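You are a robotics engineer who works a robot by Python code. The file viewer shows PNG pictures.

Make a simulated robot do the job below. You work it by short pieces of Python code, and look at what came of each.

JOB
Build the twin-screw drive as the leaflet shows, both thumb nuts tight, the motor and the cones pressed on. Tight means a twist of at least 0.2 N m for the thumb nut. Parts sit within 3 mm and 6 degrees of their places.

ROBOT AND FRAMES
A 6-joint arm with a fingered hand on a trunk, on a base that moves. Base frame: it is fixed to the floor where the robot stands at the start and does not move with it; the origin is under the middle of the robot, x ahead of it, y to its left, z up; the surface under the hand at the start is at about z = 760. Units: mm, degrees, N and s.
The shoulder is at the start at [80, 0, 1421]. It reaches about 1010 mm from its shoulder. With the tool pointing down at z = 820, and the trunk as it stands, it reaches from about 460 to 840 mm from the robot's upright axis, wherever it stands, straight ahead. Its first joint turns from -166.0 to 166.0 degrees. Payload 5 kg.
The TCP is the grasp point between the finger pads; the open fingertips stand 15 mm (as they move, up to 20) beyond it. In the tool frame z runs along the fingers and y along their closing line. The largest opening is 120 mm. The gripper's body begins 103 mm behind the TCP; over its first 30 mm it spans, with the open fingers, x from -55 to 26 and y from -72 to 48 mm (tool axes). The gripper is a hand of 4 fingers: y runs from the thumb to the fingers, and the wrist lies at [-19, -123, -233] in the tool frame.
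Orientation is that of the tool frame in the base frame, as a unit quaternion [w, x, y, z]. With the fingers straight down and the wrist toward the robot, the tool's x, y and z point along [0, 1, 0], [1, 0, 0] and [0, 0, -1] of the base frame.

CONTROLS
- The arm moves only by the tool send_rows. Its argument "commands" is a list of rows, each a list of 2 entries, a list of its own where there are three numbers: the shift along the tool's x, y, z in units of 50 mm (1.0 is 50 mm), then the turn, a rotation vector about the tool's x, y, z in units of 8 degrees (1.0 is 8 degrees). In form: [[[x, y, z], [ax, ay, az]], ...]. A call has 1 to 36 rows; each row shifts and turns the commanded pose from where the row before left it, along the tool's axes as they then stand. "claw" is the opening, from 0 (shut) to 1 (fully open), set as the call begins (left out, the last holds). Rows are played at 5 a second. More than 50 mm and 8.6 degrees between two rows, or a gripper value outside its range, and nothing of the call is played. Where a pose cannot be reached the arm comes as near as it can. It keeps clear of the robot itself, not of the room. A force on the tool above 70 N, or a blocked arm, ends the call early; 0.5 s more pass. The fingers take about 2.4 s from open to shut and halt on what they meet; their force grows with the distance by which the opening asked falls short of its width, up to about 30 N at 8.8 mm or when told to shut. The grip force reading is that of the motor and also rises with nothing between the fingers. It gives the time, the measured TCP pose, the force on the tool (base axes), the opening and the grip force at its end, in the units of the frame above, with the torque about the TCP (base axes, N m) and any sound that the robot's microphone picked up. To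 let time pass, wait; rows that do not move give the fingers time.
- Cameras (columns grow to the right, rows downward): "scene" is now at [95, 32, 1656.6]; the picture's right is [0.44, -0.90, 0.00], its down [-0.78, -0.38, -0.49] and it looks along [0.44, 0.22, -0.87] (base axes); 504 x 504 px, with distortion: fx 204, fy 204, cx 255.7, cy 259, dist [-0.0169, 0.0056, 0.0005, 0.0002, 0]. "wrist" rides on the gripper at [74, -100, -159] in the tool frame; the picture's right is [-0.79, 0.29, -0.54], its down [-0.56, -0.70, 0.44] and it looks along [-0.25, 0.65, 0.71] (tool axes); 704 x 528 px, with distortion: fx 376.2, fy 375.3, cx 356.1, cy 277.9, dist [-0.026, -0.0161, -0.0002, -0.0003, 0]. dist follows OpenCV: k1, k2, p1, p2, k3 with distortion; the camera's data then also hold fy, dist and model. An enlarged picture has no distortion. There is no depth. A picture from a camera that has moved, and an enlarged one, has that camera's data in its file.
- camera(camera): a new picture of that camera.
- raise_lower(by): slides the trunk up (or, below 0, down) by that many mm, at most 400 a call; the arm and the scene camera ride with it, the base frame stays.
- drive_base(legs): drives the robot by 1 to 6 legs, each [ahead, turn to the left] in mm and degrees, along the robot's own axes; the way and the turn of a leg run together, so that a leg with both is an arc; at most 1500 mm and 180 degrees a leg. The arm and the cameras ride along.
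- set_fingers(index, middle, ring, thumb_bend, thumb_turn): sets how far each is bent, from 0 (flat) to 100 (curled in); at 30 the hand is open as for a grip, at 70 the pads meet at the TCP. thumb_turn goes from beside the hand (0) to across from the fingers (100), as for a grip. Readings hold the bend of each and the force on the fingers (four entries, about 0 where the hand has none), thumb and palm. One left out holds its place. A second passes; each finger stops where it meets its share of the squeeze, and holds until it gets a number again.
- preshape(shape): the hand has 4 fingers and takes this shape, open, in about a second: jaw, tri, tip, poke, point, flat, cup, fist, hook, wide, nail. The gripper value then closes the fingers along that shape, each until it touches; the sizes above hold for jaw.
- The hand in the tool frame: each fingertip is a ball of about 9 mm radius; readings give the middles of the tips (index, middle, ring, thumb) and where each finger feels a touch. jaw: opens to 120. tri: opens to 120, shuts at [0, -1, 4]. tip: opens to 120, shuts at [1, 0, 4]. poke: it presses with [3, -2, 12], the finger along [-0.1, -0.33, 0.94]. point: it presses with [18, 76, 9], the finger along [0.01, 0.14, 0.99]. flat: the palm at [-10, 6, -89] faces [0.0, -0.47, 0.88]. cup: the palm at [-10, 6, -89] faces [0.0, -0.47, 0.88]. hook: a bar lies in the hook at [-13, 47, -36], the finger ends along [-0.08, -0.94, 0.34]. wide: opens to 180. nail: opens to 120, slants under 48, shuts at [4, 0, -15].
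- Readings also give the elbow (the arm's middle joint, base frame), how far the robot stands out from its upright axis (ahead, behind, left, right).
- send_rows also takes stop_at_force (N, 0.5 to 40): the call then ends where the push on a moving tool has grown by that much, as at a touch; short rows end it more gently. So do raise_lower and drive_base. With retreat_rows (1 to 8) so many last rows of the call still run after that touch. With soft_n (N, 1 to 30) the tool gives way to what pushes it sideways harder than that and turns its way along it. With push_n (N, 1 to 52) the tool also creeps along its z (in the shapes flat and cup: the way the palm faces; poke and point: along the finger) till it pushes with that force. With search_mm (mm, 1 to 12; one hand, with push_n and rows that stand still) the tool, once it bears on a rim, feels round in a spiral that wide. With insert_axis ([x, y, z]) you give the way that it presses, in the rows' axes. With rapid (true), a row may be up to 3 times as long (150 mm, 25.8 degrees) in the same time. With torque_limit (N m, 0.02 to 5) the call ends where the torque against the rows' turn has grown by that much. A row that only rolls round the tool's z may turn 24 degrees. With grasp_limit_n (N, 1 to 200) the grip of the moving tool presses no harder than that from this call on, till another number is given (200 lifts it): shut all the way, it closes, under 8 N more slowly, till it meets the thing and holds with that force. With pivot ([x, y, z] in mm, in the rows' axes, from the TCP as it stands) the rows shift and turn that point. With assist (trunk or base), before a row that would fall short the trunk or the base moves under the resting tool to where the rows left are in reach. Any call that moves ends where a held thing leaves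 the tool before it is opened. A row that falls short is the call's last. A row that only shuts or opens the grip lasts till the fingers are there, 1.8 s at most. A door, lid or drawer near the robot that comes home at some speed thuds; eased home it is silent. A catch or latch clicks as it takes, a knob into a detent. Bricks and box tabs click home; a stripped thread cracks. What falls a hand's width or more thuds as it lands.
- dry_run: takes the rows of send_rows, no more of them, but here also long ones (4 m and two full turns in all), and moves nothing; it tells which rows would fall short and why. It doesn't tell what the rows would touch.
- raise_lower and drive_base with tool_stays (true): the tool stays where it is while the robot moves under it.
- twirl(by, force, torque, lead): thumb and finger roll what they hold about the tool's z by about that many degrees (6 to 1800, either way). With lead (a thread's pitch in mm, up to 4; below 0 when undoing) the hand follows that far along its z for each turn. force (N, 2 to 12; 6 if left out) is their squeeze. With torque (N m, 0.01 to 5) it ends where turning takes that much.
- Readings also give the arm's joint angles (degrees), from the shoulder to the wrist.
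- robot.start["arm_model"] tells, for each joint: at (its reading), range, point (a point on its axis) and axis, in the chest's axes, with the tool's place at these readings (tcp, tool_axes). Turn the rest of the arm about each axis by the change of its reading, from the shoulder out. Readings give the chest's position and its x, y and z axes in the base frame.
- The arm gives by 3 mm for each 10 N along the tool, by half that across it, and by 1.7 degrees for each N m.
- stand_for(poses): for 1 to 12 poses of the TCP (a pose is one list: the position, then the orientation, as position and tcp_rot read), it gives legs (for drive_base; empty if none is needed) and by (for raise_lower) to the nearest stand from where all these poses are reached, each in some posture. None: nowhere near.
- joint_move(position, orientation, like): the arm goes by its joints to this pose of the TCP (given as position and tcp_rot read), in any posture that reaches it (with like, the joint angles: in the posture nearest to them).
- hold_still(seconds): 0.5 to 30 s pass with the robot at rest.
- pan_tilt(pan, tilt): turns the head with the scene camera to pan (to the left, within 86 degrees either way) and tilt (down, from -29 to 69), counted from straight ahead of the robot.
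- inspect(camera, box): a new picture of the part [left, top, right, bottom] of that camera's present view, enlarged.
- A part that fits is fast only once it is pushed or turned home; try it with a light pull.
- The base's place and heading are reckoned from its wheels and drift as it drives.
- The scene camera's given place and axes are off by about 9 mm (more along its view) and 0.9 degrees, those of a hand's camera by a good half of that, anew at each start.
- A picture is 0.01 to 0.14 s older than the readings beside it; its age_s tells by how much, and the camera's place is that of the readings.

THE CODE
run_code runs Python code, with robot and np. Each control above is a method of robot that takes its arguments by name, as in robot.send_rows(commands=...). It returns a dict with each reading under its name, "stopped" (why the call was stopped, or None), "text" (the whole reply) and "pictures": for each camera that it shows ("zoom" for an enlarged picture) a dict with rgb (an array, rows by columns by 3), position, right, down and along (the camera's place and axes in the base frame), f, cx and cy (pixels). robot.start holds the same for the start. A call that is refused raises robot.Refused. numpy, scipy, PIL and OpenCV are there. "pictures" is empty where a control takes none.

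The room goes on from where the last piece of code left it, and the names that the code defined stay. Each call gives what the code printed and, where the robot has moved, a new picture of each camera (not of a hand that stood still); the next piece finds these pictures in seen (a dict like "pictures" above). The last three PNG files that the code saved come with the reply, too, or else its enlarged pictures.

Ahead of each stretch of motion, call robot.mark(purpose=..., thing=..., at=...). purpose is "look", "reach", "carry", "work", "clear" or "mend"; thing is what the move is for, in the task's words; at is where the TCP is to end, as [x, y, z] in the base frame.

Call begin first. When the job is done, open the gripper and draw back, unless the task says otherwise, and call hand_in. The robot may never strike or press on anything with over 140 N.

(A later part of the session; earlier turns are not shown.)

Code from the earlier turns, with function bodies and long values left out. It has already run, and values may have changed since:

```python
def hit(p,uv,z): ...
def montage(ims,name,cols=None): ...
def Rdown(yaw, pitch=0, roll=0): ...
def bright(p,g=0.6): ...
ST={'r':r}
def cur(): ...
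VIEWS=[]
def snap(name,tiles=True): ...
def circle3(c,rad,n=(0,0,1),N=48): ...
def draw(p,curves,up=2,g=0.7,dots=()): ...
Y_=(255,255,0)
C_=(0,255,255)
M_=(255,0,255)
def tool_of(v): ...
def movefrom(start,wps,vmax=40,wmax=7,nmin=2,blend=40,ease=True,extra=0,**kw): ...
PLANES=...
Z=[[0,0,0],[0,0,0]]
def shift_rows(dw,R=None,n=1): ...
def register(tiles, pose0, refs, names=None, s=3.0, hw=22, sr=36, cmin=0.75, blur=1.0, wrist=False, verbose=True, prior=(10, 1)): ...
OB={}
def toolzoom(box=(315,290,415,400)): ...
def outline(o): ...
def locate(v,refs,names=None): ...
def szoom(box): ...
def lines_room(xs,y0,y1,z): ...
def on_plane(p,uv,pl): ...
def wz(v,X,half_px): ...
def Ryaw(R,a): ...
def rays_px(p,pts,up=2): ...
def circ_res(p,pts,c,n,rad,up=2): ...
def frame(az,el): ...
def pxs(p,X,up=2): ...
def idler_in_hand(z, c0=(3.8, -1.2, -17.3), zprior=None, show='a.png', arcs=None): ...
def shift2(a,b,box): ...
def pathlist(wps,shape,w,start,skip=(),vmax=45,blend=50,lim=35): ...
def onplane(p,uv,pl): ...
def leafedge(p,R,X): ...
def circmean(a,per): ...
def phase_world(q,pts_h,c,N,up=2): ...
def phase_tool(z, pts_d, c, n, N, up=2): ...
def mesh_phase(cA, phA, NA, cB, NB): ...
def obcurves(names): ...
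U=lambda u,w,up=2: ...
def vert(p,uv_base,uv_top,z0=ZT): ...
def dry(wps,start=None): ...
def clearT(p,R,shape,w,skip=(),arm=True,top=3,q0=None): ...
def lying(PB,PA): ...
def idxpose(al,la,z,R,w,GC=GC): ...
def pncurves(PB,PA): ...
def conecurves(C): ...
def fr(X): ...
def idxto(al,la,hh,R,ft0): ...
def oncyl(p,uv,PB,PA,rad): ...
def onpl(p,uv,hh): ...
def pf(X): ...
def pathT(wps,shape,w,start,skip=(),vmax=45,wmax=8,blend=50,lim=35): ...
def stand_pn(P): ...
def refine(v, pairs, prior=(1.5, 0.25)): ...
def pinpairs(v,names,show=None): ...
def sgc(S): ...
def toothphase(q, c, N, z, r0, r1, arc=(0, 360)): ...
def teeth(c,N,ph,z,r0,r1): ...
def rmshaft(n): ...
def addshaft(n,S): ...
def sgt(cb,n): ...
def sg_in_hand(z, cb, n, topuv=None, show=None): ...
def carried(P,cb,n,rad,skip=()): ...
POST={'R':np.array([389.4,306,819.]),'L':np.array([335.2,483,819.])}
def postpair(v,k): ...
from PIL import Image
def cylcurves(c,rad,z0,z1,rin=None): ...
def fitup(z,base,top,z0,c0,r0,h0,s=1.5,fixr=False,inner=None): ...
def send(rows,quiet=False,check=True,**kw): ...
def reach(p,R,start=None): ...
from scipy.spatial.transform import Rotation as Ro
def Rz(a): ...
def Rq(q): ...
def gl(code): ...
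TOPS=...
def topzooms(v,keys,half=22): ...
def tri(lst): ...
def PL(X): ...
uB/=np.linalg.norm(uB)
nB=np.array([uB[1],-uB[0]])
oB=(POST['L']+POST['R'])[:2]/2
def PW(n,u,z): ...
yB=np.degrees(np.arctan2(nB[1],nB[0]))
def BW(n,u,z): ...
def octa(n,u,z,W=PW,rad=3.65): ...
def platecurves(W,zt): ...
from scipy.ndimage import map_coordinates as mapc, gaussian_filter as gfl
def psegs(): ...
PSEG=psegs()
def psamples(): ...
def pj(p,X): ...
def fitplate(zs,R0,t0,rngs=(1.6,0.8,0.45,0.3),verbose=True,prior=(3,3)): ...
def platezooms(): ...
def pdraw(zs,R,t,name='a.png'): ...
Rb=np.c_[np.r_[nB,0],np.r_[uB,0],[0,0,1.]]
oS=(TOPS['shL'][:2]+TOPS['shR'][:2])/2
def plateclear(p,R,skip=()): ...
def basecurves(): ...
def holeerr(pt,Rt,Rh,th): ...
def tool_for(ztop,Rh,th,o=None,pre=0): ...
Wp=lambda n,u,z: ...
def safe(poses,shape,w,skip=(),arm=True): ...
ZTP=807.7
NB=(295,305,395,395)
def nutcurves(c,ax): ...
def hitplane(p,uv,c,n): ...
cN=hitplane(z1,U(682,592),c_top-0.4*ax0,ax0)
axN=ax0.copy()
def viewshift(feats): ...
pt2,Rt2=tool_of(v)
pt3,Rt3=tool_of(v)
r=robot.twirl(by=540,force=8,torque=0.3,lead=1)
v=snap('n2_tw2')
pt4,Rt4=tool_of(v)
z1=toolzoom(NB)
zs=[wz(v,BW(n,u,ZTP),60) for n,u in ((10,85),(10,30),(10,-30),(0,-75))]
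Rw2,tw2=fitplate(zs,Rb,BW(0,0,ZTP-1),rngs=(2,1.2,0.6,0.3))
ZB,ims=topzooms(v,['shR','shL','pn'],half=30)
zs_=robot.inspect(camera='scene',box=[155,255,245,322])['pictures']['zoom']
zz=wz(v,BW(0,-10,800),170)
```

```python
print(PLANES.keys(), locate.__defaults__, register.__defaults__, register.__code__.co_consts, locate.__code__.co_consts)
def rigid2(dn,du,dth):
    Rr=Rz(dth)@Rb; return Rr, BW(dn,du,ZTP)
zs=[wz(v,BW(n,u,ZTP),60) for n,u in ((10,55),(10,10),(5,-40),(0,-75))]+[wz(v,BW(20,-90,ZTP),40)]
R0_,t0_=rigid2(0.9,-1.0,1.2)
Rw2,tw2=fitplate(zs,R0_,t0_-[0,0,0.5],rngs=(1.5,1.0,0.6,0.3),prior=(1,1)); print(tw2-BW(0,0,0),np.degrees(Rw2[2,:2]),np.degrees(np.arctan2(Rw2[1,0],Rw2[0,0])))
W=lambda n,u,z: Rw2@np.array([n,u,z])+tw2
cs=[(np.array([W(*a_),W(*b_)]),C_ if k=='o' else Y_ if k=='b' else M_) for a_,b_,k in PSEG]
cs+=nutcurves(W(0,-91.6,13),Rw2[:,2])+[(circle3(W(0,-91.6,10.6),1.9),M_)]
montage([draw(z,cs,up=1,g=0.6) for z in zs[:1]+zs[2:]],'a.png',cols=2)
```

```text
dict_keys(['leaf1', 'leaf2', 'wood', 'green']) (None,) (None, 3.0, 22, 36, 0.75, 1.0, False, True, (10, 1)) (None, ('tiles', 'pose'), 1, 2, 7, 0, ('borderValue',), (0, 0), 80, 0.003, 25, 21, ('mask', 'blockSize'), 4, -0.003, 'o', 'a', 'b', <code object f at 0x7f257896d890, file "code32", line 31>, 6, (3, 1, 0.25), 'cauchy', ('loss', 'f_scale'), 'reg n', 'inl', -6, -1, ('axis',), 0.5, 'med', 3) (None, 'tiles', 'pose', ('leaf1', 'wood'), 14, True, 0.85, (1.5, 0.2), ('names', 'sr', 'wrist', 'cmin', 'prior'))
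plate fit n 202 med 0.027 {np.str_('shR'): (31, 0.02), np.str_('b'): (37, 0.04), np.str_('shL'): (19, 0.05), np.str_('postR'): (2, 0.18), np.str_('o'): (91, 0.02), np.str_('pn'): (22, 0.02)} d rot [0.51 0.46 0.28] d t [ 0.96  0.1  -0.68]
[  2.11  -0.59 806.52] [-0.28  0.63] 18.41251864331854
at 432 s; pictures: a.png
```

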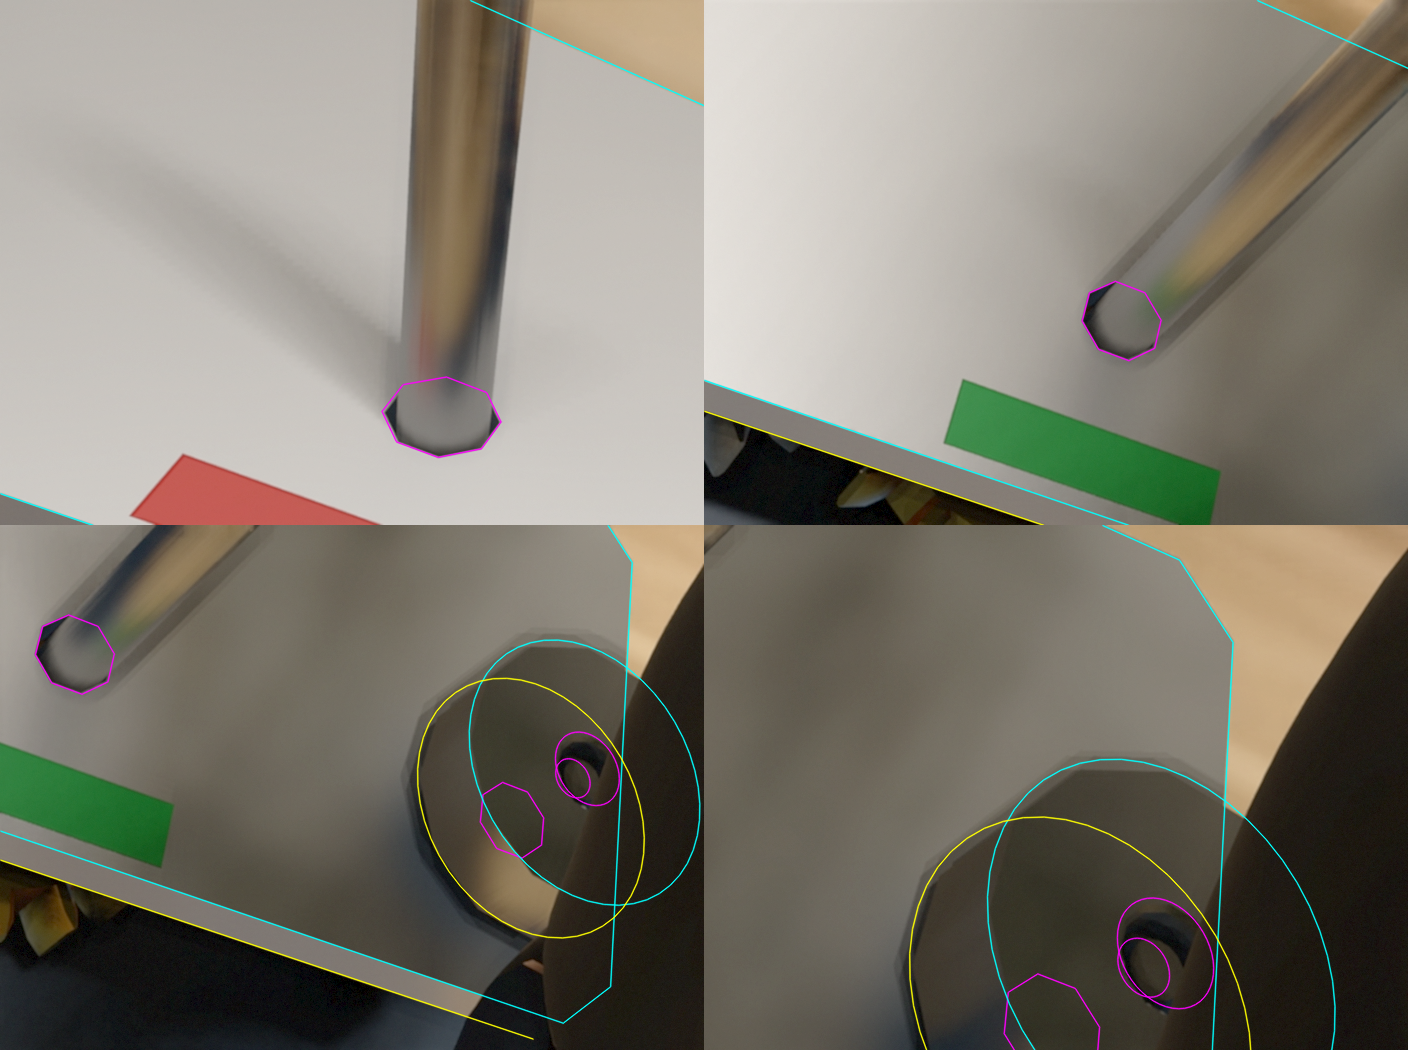

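```python
def setbase(o,yaw):
    global oB,nB,uB,yB,Rb,oS
    oB=np.array(o[:2],float); yB=yaw; nB=np.array([np.cos(np.radians(yaw)),np.sin(np.radians(yaw))]); uB=np.array([-nB[1],nB[0]]); Rb=np.c_[np.r_[nB,0],np.r_[uB,0],[0,0,1.]]; oS=oB.copy()
    POST['L']=BW(0,91.55,818.2); POST['R']=BW(0,-91.55,818.2)
    TOPS.update(postL=POST['L'].copy(),postR=POST['R'].copy(),shL=BW(0,45.8,876.2),shR=BW(0,-45.8,876.2),pn=BW(23.9,13.95,813.4))
    OB['base']=('b',BW(8,0,0)[:2],yB,45.7,107.3,777.6,760.7); OB['top']=('b',BW(11,0,0)[:2],yB,29,104,807.8,802.0)
    for k in ('L','R'):
        OB['post'+k]=('c',POST[k][:2].copy(),3,818.2,760.7); OB['sh'+k]=('c',TOPS['sh'+k][:2].copy(),3,876.2,760.7)
    OB['pns']=('c',TOPS['pn'][:2].copy(),2,813.4,760.7)
for k in ('idlR','idlL','pinL','pinR','pinion pin','w1','w2','w3','w4','idl1','idl1h','idl2','idl2h','pn','pnh','shRh','shLh','shRg','shLg','spacer1','spacer2','nut2'): OB.pop(k,None)
setbase(tw2,18.41); ZTP=807.3
print(POST['R'],W(0,-91.6,13))
z=zs[4]; cn=W(0,-91.6,13)
for uv in [(1081-704,770-525),(1172-704,772-525),(1004-704,833-525),(990-704,927-525),(1018-704,1040-525)]:
    X=hit(z,uv,cn[2])-cn; print(round(np.hypot(*X[:2]),2),round(np.degrees(np.arctan2(X[1],X[0])),1), round(np.degrees(np.arctan2(X[1],X[0]))%30,1))
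pt,Rt=tool_of(v); print(pt,Rt)
```

```text
[393.11 308.46 818.2 ] [393.23 308.3  818.5 ]
12.34 53.1 23.1
12.65 20.1 20.1
12.55 91.1 1.1
12.57 121.0 1.0
13.31 151.9 1.9
[385.66 319.66 817.31] [[-0.12  0.99  0.07]
 [ 0.99  0.12  0.05]
 [ 0.04  0.07 -1.  ]]
at 432 s; pictures: none, as the robot has not moved
```

```python
Rp=Rdown(42,2.5,0); offW=np.array([0.5,-0.4,4.1])
pp=np.r_[POST['R'][:2]+[0.1,-0.1],817.2]-Rp@offW
print(pp)
robot.mark(purpose='mend',thing='thumb nut',at=[float(x) for x in pp])
wps=[(pt+[1,-2,7],Rt),(pp+[0,0,3],Rp),(pp+[0,0,1.5],Rp)]
poses=pathT(wps,'tip',100,(pt,Rt),skip=('postR','top'),lim=20,blend=5,vmax=15)
r=movefrom((pt,Rt),wps,vmax=15,wmax=7,blend=5,claw=33/120,grasp_limit_n=25,extra=2)
v=snap('n2_re'); locate(v,[6,7,9,13,20,24,27,65,66]); pt,Rt=tool_of(v); print(pt,pp)
z1=toolzoom(NB); Image.fromarray(draw(z1,nutcurves(cN-1.5*axN,axN),up=2,g=0.5)).save('a.png')
zs=[wz(v,BW(n,u,ZTP),60) for n,u in ((10,85),(10,30),(10,-30),(0,-75))]
Rw2,tw2=fitplate(zs,Rb,BW(0,0,ZTP-0.7),rngs=(2,1.2,0.6,0.3)); print(tw2-BW(0,0,0),np.degrees(Rw2[2,:2]),np.degrees(np.arctan2(Rw2[1,0],Rw2[0,0])))
```

```text
[393.71 308.14 821.31]
7 [394. 308. 823.] [('sleeve1', 18.0, 15), ('shR', 32.1, 60)] q=[-64. -17. 139. -14. -85.  19.] err=0
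rows 7 max dq 9.0
stopped: None | time=433.8 position=[393.3, 308.6, 822.4] ft_force=[0.2, 1.1, 0.2] moment=[-0.01, 0.0, -0.02] grip_width=32.1 finger_force=0.1 finger forces=[0.1, 0.1, 0.1, 0.0, 0.0, 0.0] fingertips=[[0.9, 25.4, 5.0], [-12.5, -3.7, -56.2], [-32.2, -8.6, -65.2], [-0.5, -26.3, 3.1]] joint angles=[-64.1, -17.0, 0.0, 139.4, -13.9, -85.0, 18.7] robot x, y, heading=[132.3, 2.4, -0.0] stands out=[330.0, 296.0, 355.0, 338.0]
reg n 236 inl 235 med 0.02 [ 0.02 -0.94 -0.75  0.12  0.   -0.03]
[393.7  308.15 822.96] [393.71 308.14 821.31]
plate fit n 314 med 0.022 {np.str_('shR'): (29, 0.09), np.str_('b'): (69, 0.03), np.str_('shL'): (16, 0.16), np.str_('postR'): (3, 0.11), np.str_('postL'): (11, 0.07), np.str_('o'): (166, 0.01), np.str_('pn'): (20, 0.06)} d rot [ 0.09  0.08 -0.26] d t [ 0.43  0.06 -0.37]
[  0.43   0.06 806.23] [-0.05  0.11] 18.15434371821614
at 434 s; pictures: scene, wrist, a.png
```

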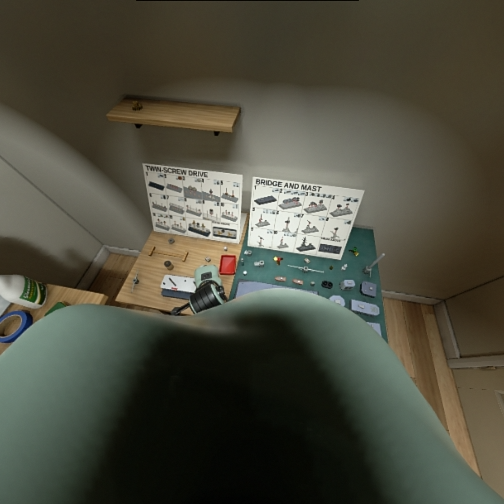

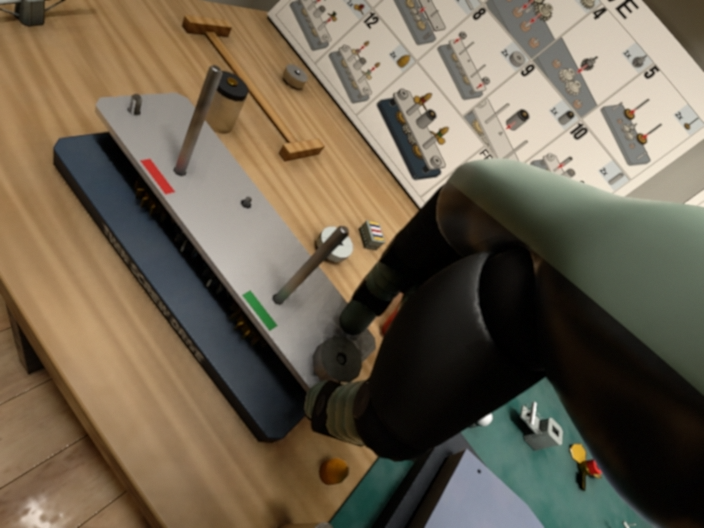

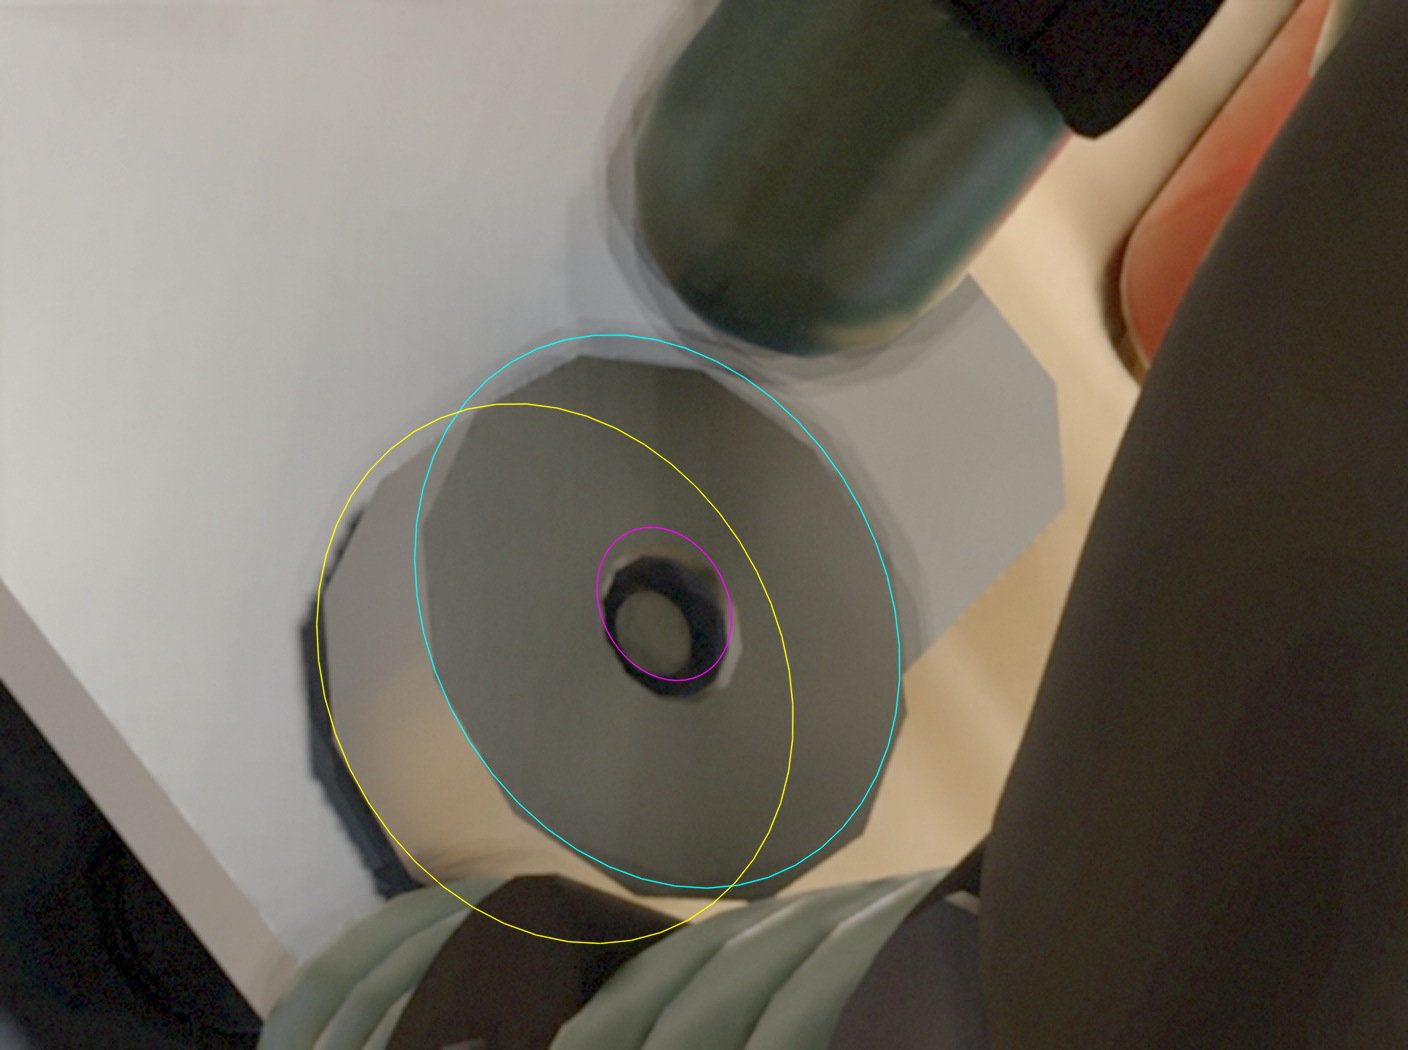

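```python
setbase(tw2-[0.2,0,0],18.2)
up_t=Rt.T@np.array([0,0,1.])
cn_t=hitplane(z1,U(672,622),Rt.T@(np.r_[POST['R'][:2],819.1]-pt),up_t); print(cn_t)
cn_w=pt+Rt@cn_t
pp=np.r_[cn_w[:2],806.1+10.4]-Rt@offW; d=pp-pt; print(d)
r=send(shift_rows(d,Rt,2))
r=send([Z]*4,claw=0,grasp_limit_n=22); print(r.get('touch'),r['mean force'] if 'mean force' in r else '')
robot.mark(purpose='work',thing='thumb nut',at=[float(x) for x in pp])
def turnrows(R,deg,n): 
    w=R.T@np.array([0,0,-deg/n])/8
    return [[[0,0,0],[float(x) for x in w]]]*n
za=toolzoom(NB); ra=dict(r)
r=send(turnrows(Rt,20,10)+[Z,Z],torque_limit=0.26); print(r.get('touch'))
zb=toolzoom(NB)
print('turned',np.degrees(Ro.from_matrix(Rq(r['tcp_rot'])@Rq(ra['tcp_rot']).T).as_rotvec()))
montage([bright(za,0.5),bright(zb,0.5)],'a.png',cols=2)
```

```text
[ 0.02 -0.95  3.82]
[-0.09 -0.73 -2.35]
stopped: None | time=434.5 position=[393.1, 308.5, 820.1] ft_force=[-0.6, -0.3, -0.7] moment=[0.01, 0.0, -0.02] grip_width=32.7 finger_force=0.0 finger forces=[0.0, 0.1, 0.0, 0.1, 0.0, 0.0] fingertips=[[0.9, 25.4, 5.0], [-12.5, -3.7, -56.2], [-32.2, -8.6, -65.2], [-0.5, -26.3, 3.1]] joint angles=[-64.2, -17.3, 0.0, 139.1, -14.1, -84.5, 19.0] robot x, y, heading=[132.3, 2.4, -0.0] stands out=[329.0, 296.0, 354.0, 338.0]
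stopped: None | time=436.2 position=[392.2, 308.4, 820.6] ft_force=[2.5, 2.3, 0.5] moment=[0.04, -0.07, 0.0] grip_width=11.5 finger_force=21.9 finger forces=[24.6, 0.0, 0.0, 0.0, 18.2, 0.0] fingertips=[[2.1, 14.1, 5.5], [-10.1, -2.4, -61.4], [-32.6, -8.6, -71.5], [-0.2, -17.4, 2.8]] joint angles=[-64.2, -17.3, 0.0, 139.1, -14.0, -84.5, 19.0] robot x, y, heading=[132.4, 2.4, -0.0] stands out=[330.0, 296.0, 355.0, 338.0]
[[2.3, 11.9, 5.9], None, None, [0.0, -12.3, 3.4]] [0.8, 0.46, 0.95]
stopped: None | time=439.1 position=[394.4, 314.4, 823.8] ft_force=[2.5, 15.5, 3.7] moment=[0.08, -0.01, 0.06] grip_width=3.1 finger_force=21.7 finger forces=[0.0, 0.0, 0.0, 0.0, 0.0, 0.0] fingertips=[[3.7, 5.7, 4.1], [-11.5, -2.5, -69.8], [-33.2, -4.4, -76.9], [11.2, 2.2, -1.7]] joint angles=[-74.0, -13.2, 0.0, 136.4, -30.1, -94.8, 41.9] robot x, y, heading=[132.4, 2.4, -0.0] stands out=[322.0, 296.0, 354.0, 338.0]
None
turned [  0.43   0.14 -19.83]
at 439 s; pictures: scene, wrist, a.png
```

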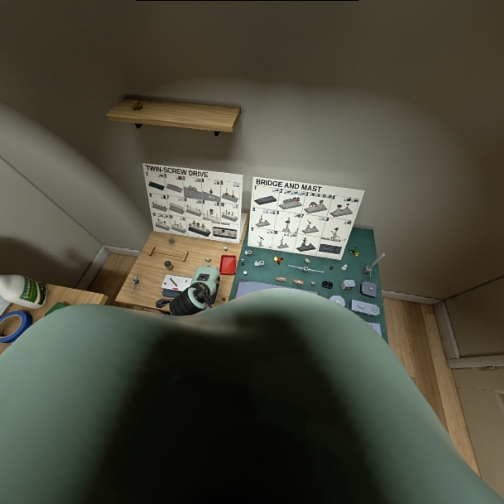

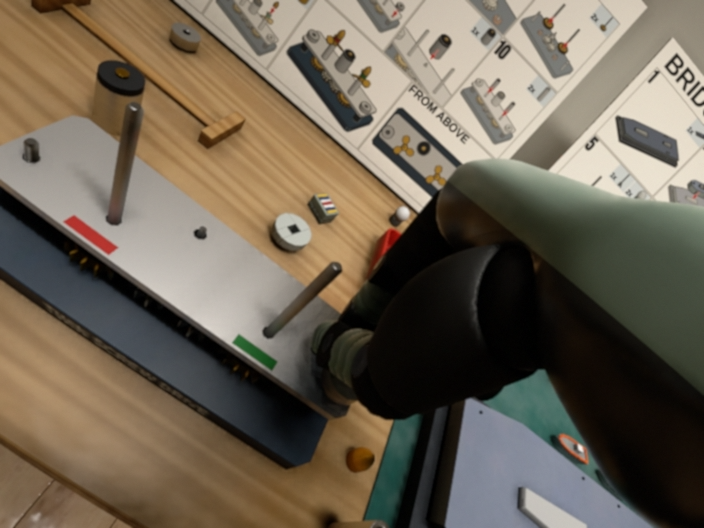

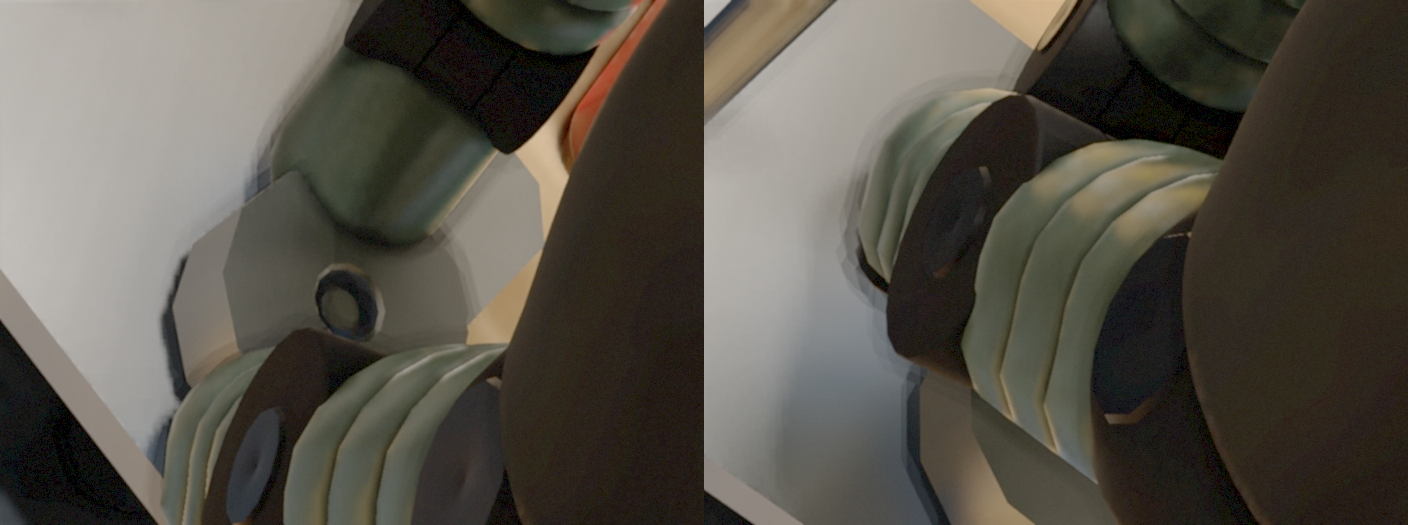

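```python
pc_,Rc_=cur()
robot.mark(purpose='mend',thing='thumb nut',at=[394.,314.,838.])
r=send(shift_rows([0,4,4],Rc_,1)+shift_rows([0,0,12],Rc_,2)+[Z,Z],claw=36/120,grasp_limit_n=12)
v=snap('n2_off'); locate(v,[6,7,9,13,20,24,27,65,66]); pt,Rt=tool_of(v); print(pt)
z1=toolzoom(NB); Image.fromarray(bright(z1,0.5)).resize((1056,788)).save('a.png')
zz=wz(v,BW(0,-10,800),190)
Image.fromarray(draw(zz,platecurves(BW,806.3),up=2,g=0.6)).save('c.png')
```

```text
stopped: None | time=440.4 position=[392.4, 312.0, 835.7] ft_force=[-0.1, 0.0, 0.2] moment=[0.05, -0.01, 0.0] grip_width=34.2 finger_force=0.0 finger forces=[0.0, 0.0, 0.1, 0.0, 0.0, 0.0] fingertips=[[1.6, 26.1, 4.5], [-10.9, -3.6, -55.9], [-33.0, -8.0, -64.4], [-0.3, -28.1, 3.8]] joint angles=[-74.3, -11.7, 0.0, 137.9, -30.5, -98.1, 40.3] robot x, y, heading=[132.3, 2.4, -0.0] stands out=[320.0, 296.0, 353.0, 338.0]
reg n 175 inl 175 med 0.01 [-0.36 -0.92  0.46  0.07 -0.    0.02]
[393.13 311.7  836.68]
at 440 s; pictures: scene, wrist, a.png, c.png
```

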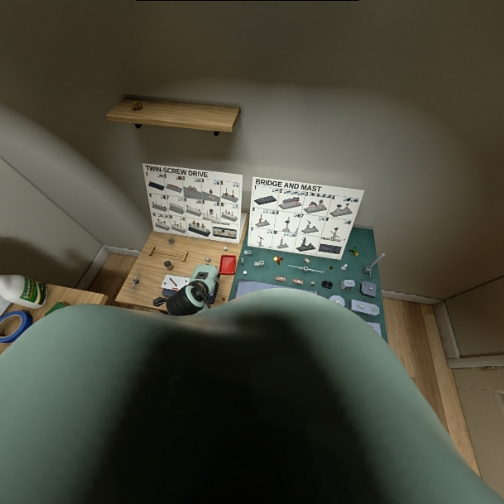

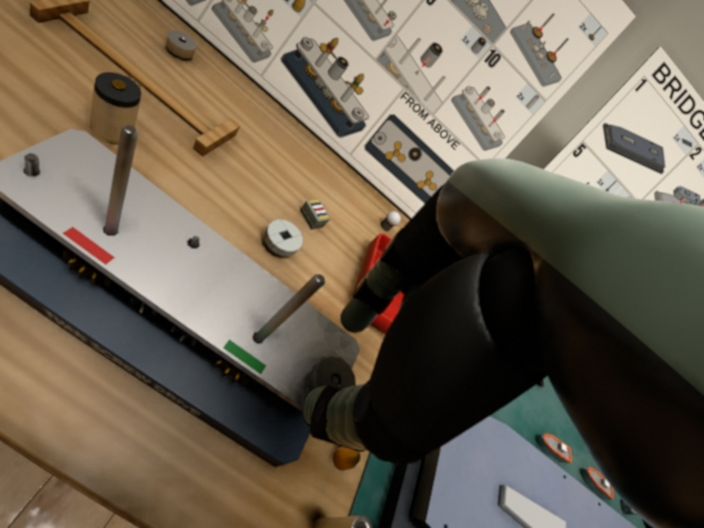

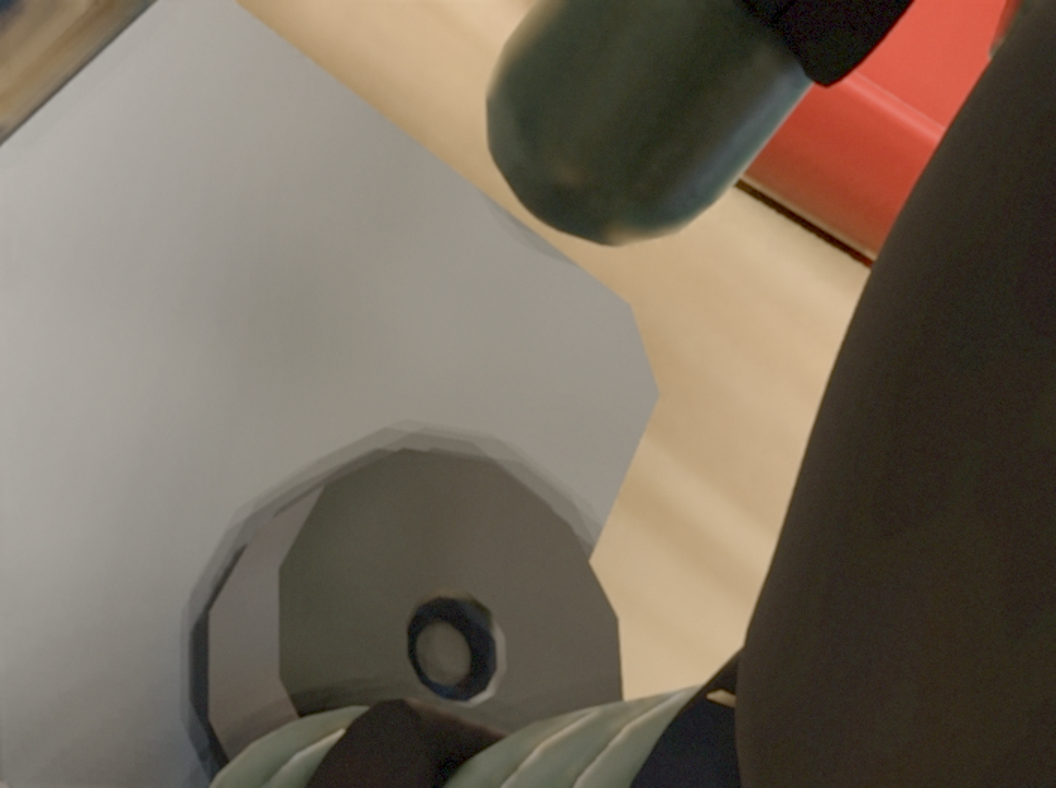

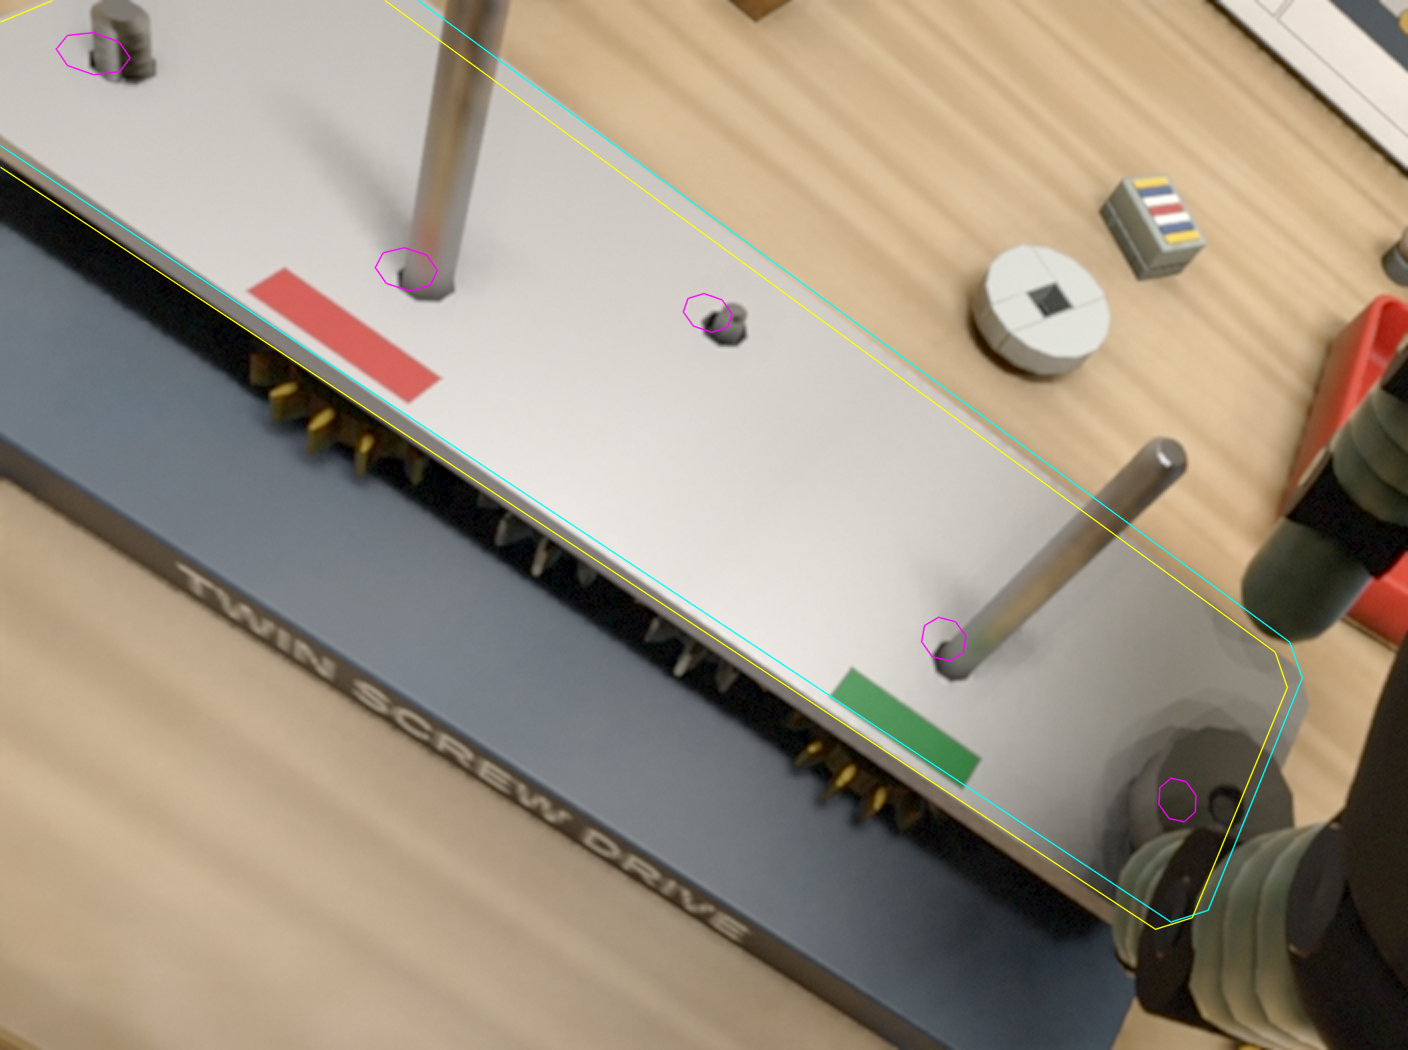

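```python
def fitbase(v,dn=0,du=0,dth=0,spots=((10,85),(10,30),(10,-30),(0,-75)),rngs=(2,1.2,0.6,0.3),half=60):
    zs=[]
    for n,u in spots:
        try: zs.append(wz(v,BW(n,u,ZTP),half))
        except Exception as e: pass
    R_,t_=fitplate(zs,Rz(dth)@Rb,BW(dn,du,806.5),rngs=rngs,prior=(1,2),verbose=True)
    yaw=np.degrees(np.arctan2(R_[1,0],R_[0,0])); print('centre',t_.round(2),'yaw',round(yaw,2),'tilt',np.degrees(R_[2,:2]).round(2))
    return R_,t_,yaw
oB_old,yB_old=oB.copy(),yB
Rw2,tw2,yw=fitbase(v,dn=-0.7,du=-3.7,dth=-1.3)
def nutangle(zt,pt,Rt,c0,ztop,name=None,a0=None):
    """12-gon fit on a tool-frame zoom; returns world centre, vertex azimuth mod 30"""
    p=dict(zt); p['position']=pt+Rt@np.array(zt['position'])
    for k in ('right','down','along'): p[k]=Rt@np.array(zt[k])
    im=gfl(np.sqrt(p['rgb'].astype(float)),(1.5,1.5,0)); g=np.sqrt(sum(np.gradient(im[...,c],axis=a)**2 for c in range(3) for a in (0,1))); g=np.minimum(g,0.25); g=gfl(g,1.0)
    ts=np.linspace(0.1,0.9,9)
    def pts(x):
        V=np.array([[x[0]+12.75*np.cos(a),x[1]+12.75*np.sin(a),ztop] for a in np.radians(x[2]+30*np.arange(13))])
        return np.concatenate([V[i]+ts[:,None]*(V[i+1]-V[i]) for i in range(12)]),V
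    def sc(x):
        uv=pj(p,pts(x)[0])[0]; return -mapc(g,[uv[:,1],uv[:,0]],order=1).mean()
    from scipy.optimize import minimize
    cand=sorted(((sc([c0[0]+dx,c0[1]+dy,a]),(c0[0]+dx,c0[1]+dy,a)) for dx in np.arange(-1,1.01,0.25) for dy in np.arange(-1,1.01,0.25) for a in range(0,30,3)))[:3]
    o=min((minimize(sc,x,method='Nelder-Mead',options=dict(initial_simplex=np.array(x)+np.r_[np.zeros((1,3)),np.diag([0.15,0.15,1.5])],xatol=0.01)) for _,x in cand),key=lambda o:o.fun)
    print('nut',o.x[:2].round(2),'vertex az mod30',round(o.x[2]%30,1),'score',round(-o.fun,3))
    return o.x,draw(p,[(pts(o.x)[1],C_)],up=1,g=0.5)
vo=VIEWS[-2]; pto,Rto=tool_of(vo); print(vo['name'])
xa,ia=nutangle(za,pp,Rto,cn_w,819.1)
setbase(tw2,yw)
xb,ib=nutangle(z1,pt,Rt,POST['R'],tw2[2]+12.9)
print('relative to base',(xa[2]-yB_old)%30,(xb[2]-yB)%30)
montage([ia,ib],'a.png',cols=2)
```

```text
plate fit n 261 med 0.029 {np.str_('shR'): (36, 0.15), np.str_('b'): (38, 0.03), np.str_('shL'): (17, 0.16), np.str_('postR'): (2, 0.03), np.str_('postL'): (17, 0.1), np.str_('o'): (129, 0.02), np.str_('pn'): (22, 0.07)} d rot [ 0.1   0.07 -0.05] d t [-0.45  0.36 -0.26]
centre [364.47 392.01 806.24] yaw 16.85 tilt [-0.03  0.11]
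n2_re
nut [392.93 307.06] vertex az mod30 2.6 score 0.163
nut [391.24 303.99] vertex az mod30 29.1 score 0.176
relative to base 14.361478848408098 12.214498842928972
at 440 s; pictures: a.png
```

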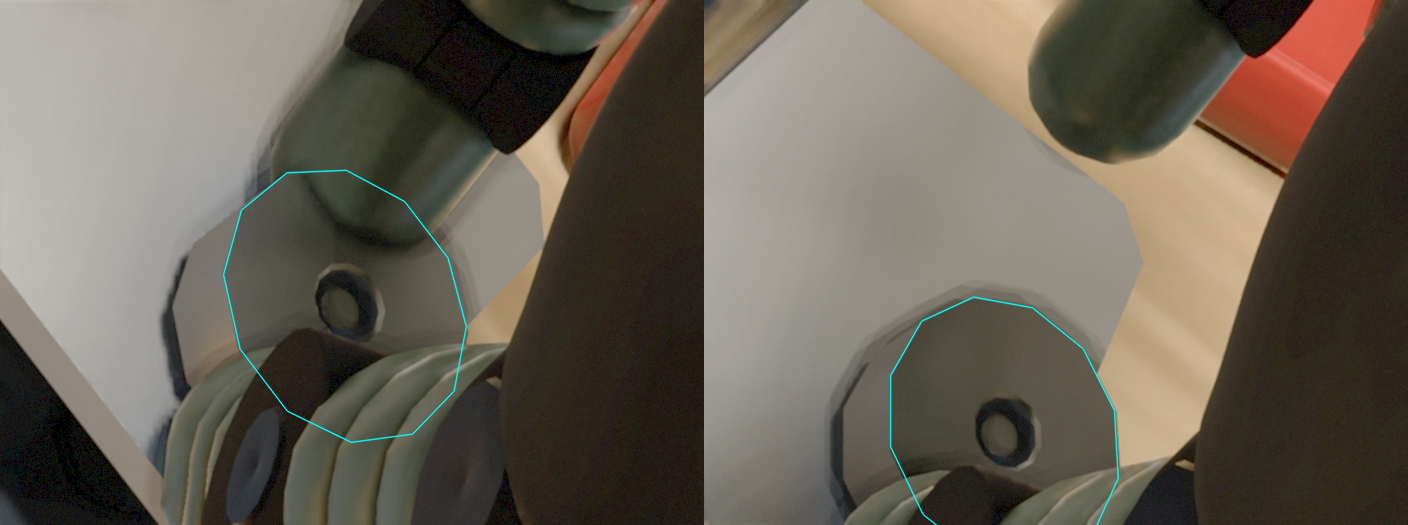

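```python
ZTP=806.3
cn_w=np.r_[xb[:2],819.1]
Rp=Rdown(43,2.5,0); offW=np.array([0.7,-0.5,4.1])
pp=np.r_[cn_w[:2],806.15+10.5]-Rp@offW
print(pp,reach(pp,Rp))
robot.mark(purpose='reach',thing='thumb nut',at=[float(x) for x in pp])
r=movefrom((pt,Rt),[(pp+[0,0,12],Rp),(pp,Rp)],vmax=12,wmax=7,blend=3,claw=33/120)
v=snap('n2_re2'); locate(v,[6,7,9,13,20,24,27,65,66]); pt,Rt=tool_of(v); print(pt,pp)
z1=toolzoom(NB); xa,ia=nutangle(z1,pt,Rt,cn_w,819.1); print('nut in tool',Rt.T@(np.r_[xa[:2],816.6]-pt))
Image.fromarray(ia).save('a.png')
```

```text
[391.95 303.7  820.77] every row is in reach
stopped: None | time=442.0 position=[392.8, 304.8, 820.2] ft_force=[0.3, 0.5, -0.4] moment=[0.02, -0.03, -0.01] grip_width=32.0 finger_force=0.1 finger forces=[0.1, 0.0, 0.0, 0.0, 0.0, 0.1] fingertips=[[0.8, 25.9, 5.1], [-10.3, -3.4, -55.4], [-33.0, -8.0, -64.4], [-0.6, -27.5, 4.4]] joint angles=[-63.4, -17.5, 0.0, 139.5, -13.1, -85.0, 17.2] robot x, y, heading=[132.3, 2.4, -0.0] stands out=[329.0, 296.0, 351.0, 338.0]
reg n 226 inl 225 med 0.02 [ 0.25 -1.28 -0.03  0.04  0.11 -0.03]
[392.8  303.26 820.83] [391.95 303.7  820.77]
nut [391.28 303.69] vertex az mod30 29.8 score 0.223
nut in tool [ 1.36 -0.98  4.19]
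at 442 s; pictures: scene, wrist, a.png
```

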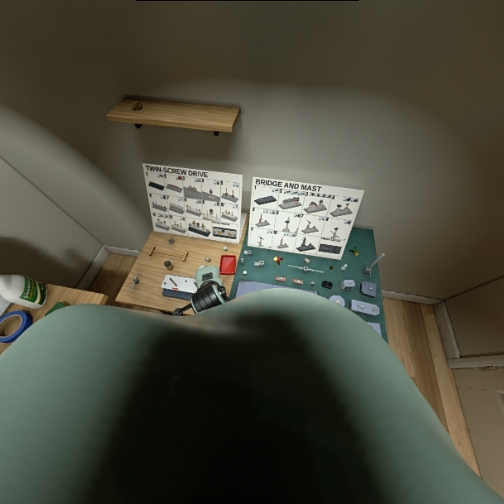

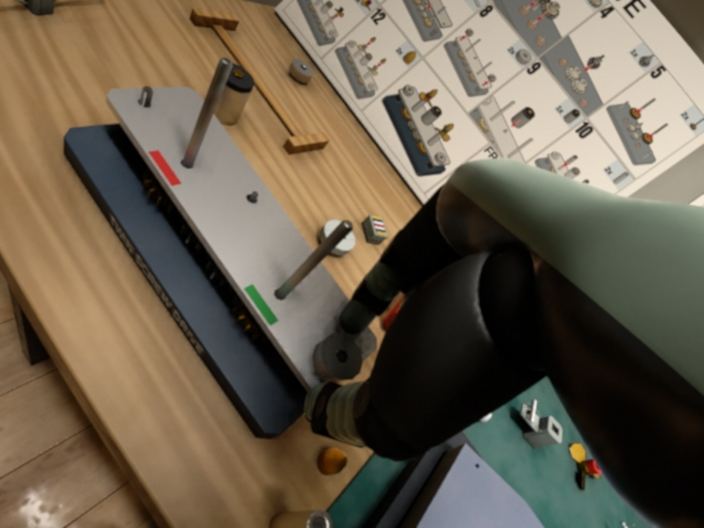

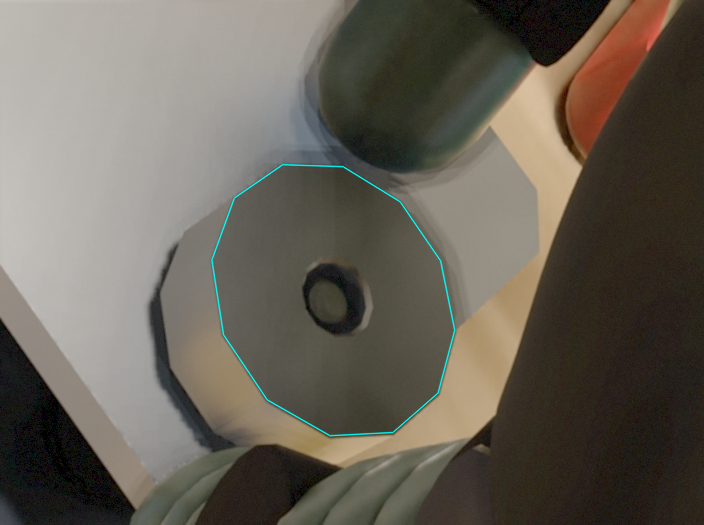

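```python
def rep(r):
    p_,R_=cur(); F=np.array(r.get('mean force',r['ft_force'])); M=np.array(r['moment'])
    print('  yaw %.1f'%np.degrees(np.arctan2(R_[1,1],R_[0,1])),'F tool',(R_.T@F).round(1),'Mz',M[2],'w',r['grip_width'],'ff',[r['finger forces'][i] for i in (0,1,4)],'tips',[r['fingertips'][i] for i in (0,3)],'touch',r.get('touch'))
robot.mark(purpose='work',thing='thumb nut',at=[float(x) for x in pp])
r=send([Z]*3,claw=0,grasp_limit_n=10,quiet=True); rep(r)
if r['grip_width']>18:
    r=send(turnrows(Rt,7,3),torque_limit=0.26,quiet=True); rep(r); print(r['stopped'],r['time'])
z1=toolzoom(NB); Image.fromarray(bright(z1,0.5)).resize((1056,788)).save('a.png')
```

```text
yaw 42.8 F tool [-0.3  0.6 -1.9] Mz 0.02 w 12.0 ff [11.8, 0.0, 7.5] tips [[2.8, 13.5, 4.8], [-1.5, -18.0, 3.3]] touch [[2.2, 12.1, 5.1], None, None, [-0.6, -13.2, 4.3]]
at 443 s; pictures: scene, wrist, a.png
```

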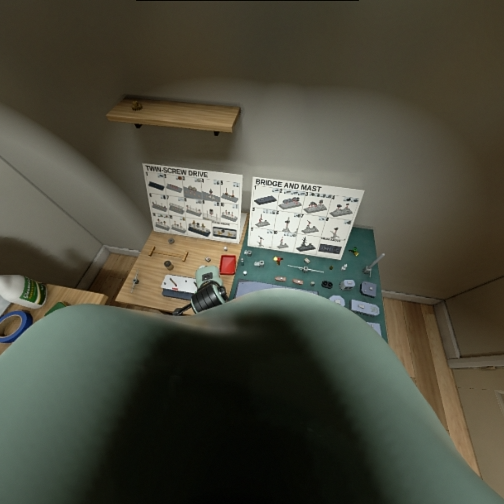

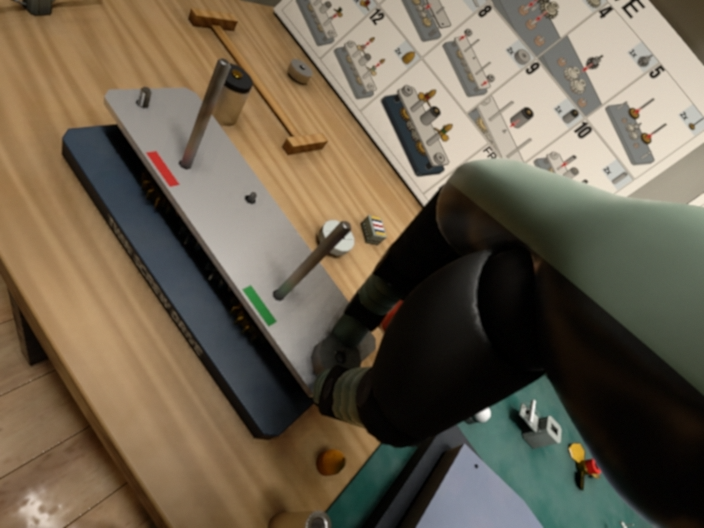

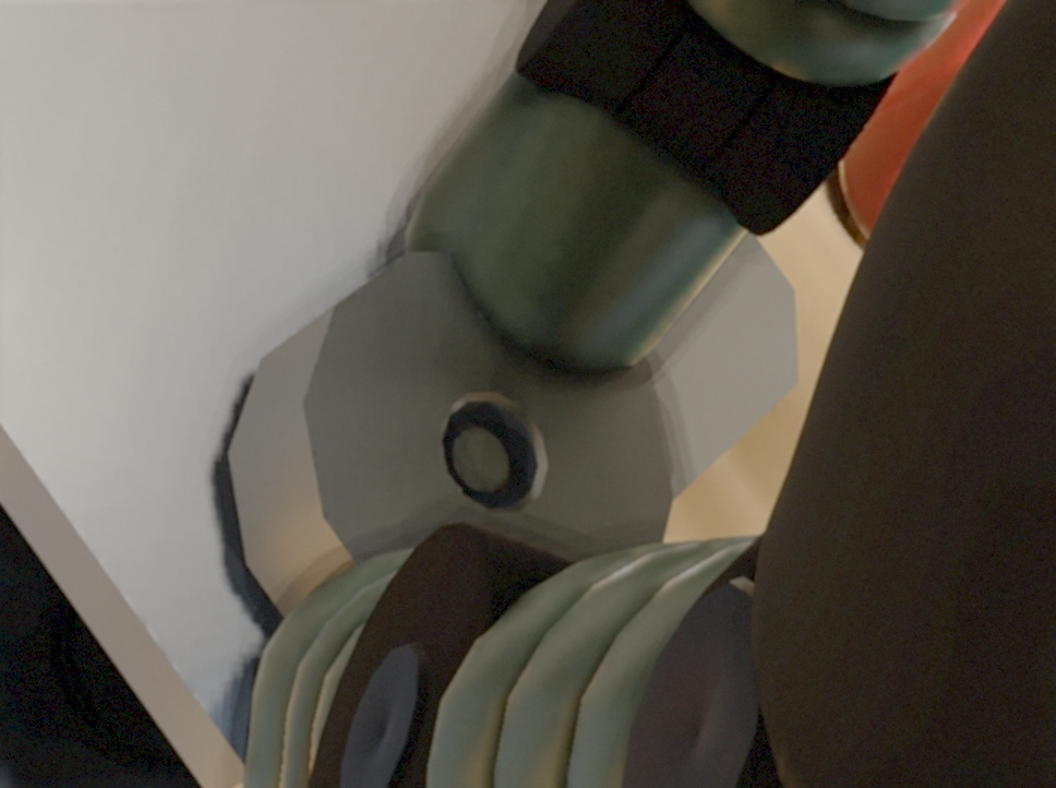

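```python
print(r['text'])
r=send([Z]*3,grasp_limit_n=4,quiet=True); rep(r); print(r['time'])
z1=toolzoom(NB); Image.fromarray(bright(z1,0.5)).resize((1056,788)).save('a.png')
zs_=robot.inspect(camera='scene',box=[190,270,235,312])['pictures']['zoom']
Image.fromarray(zs_['rgb']).resize((1056,int(1056*zs_['rgb'].shape[0]/zs_['rgb'].shape[1])),Image.LANCZOS).save('b.png')
```

```text
time: 443.5
position: [393.8, 303.7, 820.2]
tcp_rot: [0.01, 0.4, 0.916, 0.016]
ft_force: [1.0, 1.4, 1.0]
mean force: [0.53, 0.16, 1.95]
moment: [0.17, 0.04, 0.02]
grip_width: 12.0
finger_force: 9.6
shape: tip
bend: [65.0, 97.0, 99.0, 65.0, 100.0]
finger forces: [11.8, 0.0, 0.0, 0.1, 7.5, 0.0]
fingertips: [[2.8, 13.5, 4.8], [-10.5, -2.9, -63.5], [-33.5, -8.7, -71.9], [-1.5, -18.0, 3.3]]
touch: [[2.2, 12.1, 5.1], -, -, [-0.6, -13.2, 4.3]]
joint angles: [-63.4, -17.4, 0.0, 139.6, -13.1, -85.1, 17.2]
elbow: [171.7, -74.6, 902.5]
joints allow a turn about the tool's z of: [50.0, -80.0]
trunk travel left (down, up): [-580.0, 260.0]
robot x, y, heading: [132.4, 2.4, -0.0]
stands out: [330.0, 296.0, 351.0, 338.0]
chest position: [129.0, 1.4, 1302.1]
chest axes: [[1.0, 0.0013, -0.0001], [-0.0013, 1.0, 0.0001], [0.0001, -0.0001, 1.0]]
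head pan, tilt: [26.2, 60.6]
  yaw 43.0 F tool [-2.2  0.4 -4. ] Mz -0.02 w 9.9 ff [6.9, 0.0, 2.6] tips [[1.9, 14.8, 6.0], [0.0, -19.3, 3.2]] touch [[2.0, 11.4, 5.6], None, None, [0.1, -13.8, 3.4]]
444.6
at 445 s; pictures: scene, wrist, a.png, b.png
```

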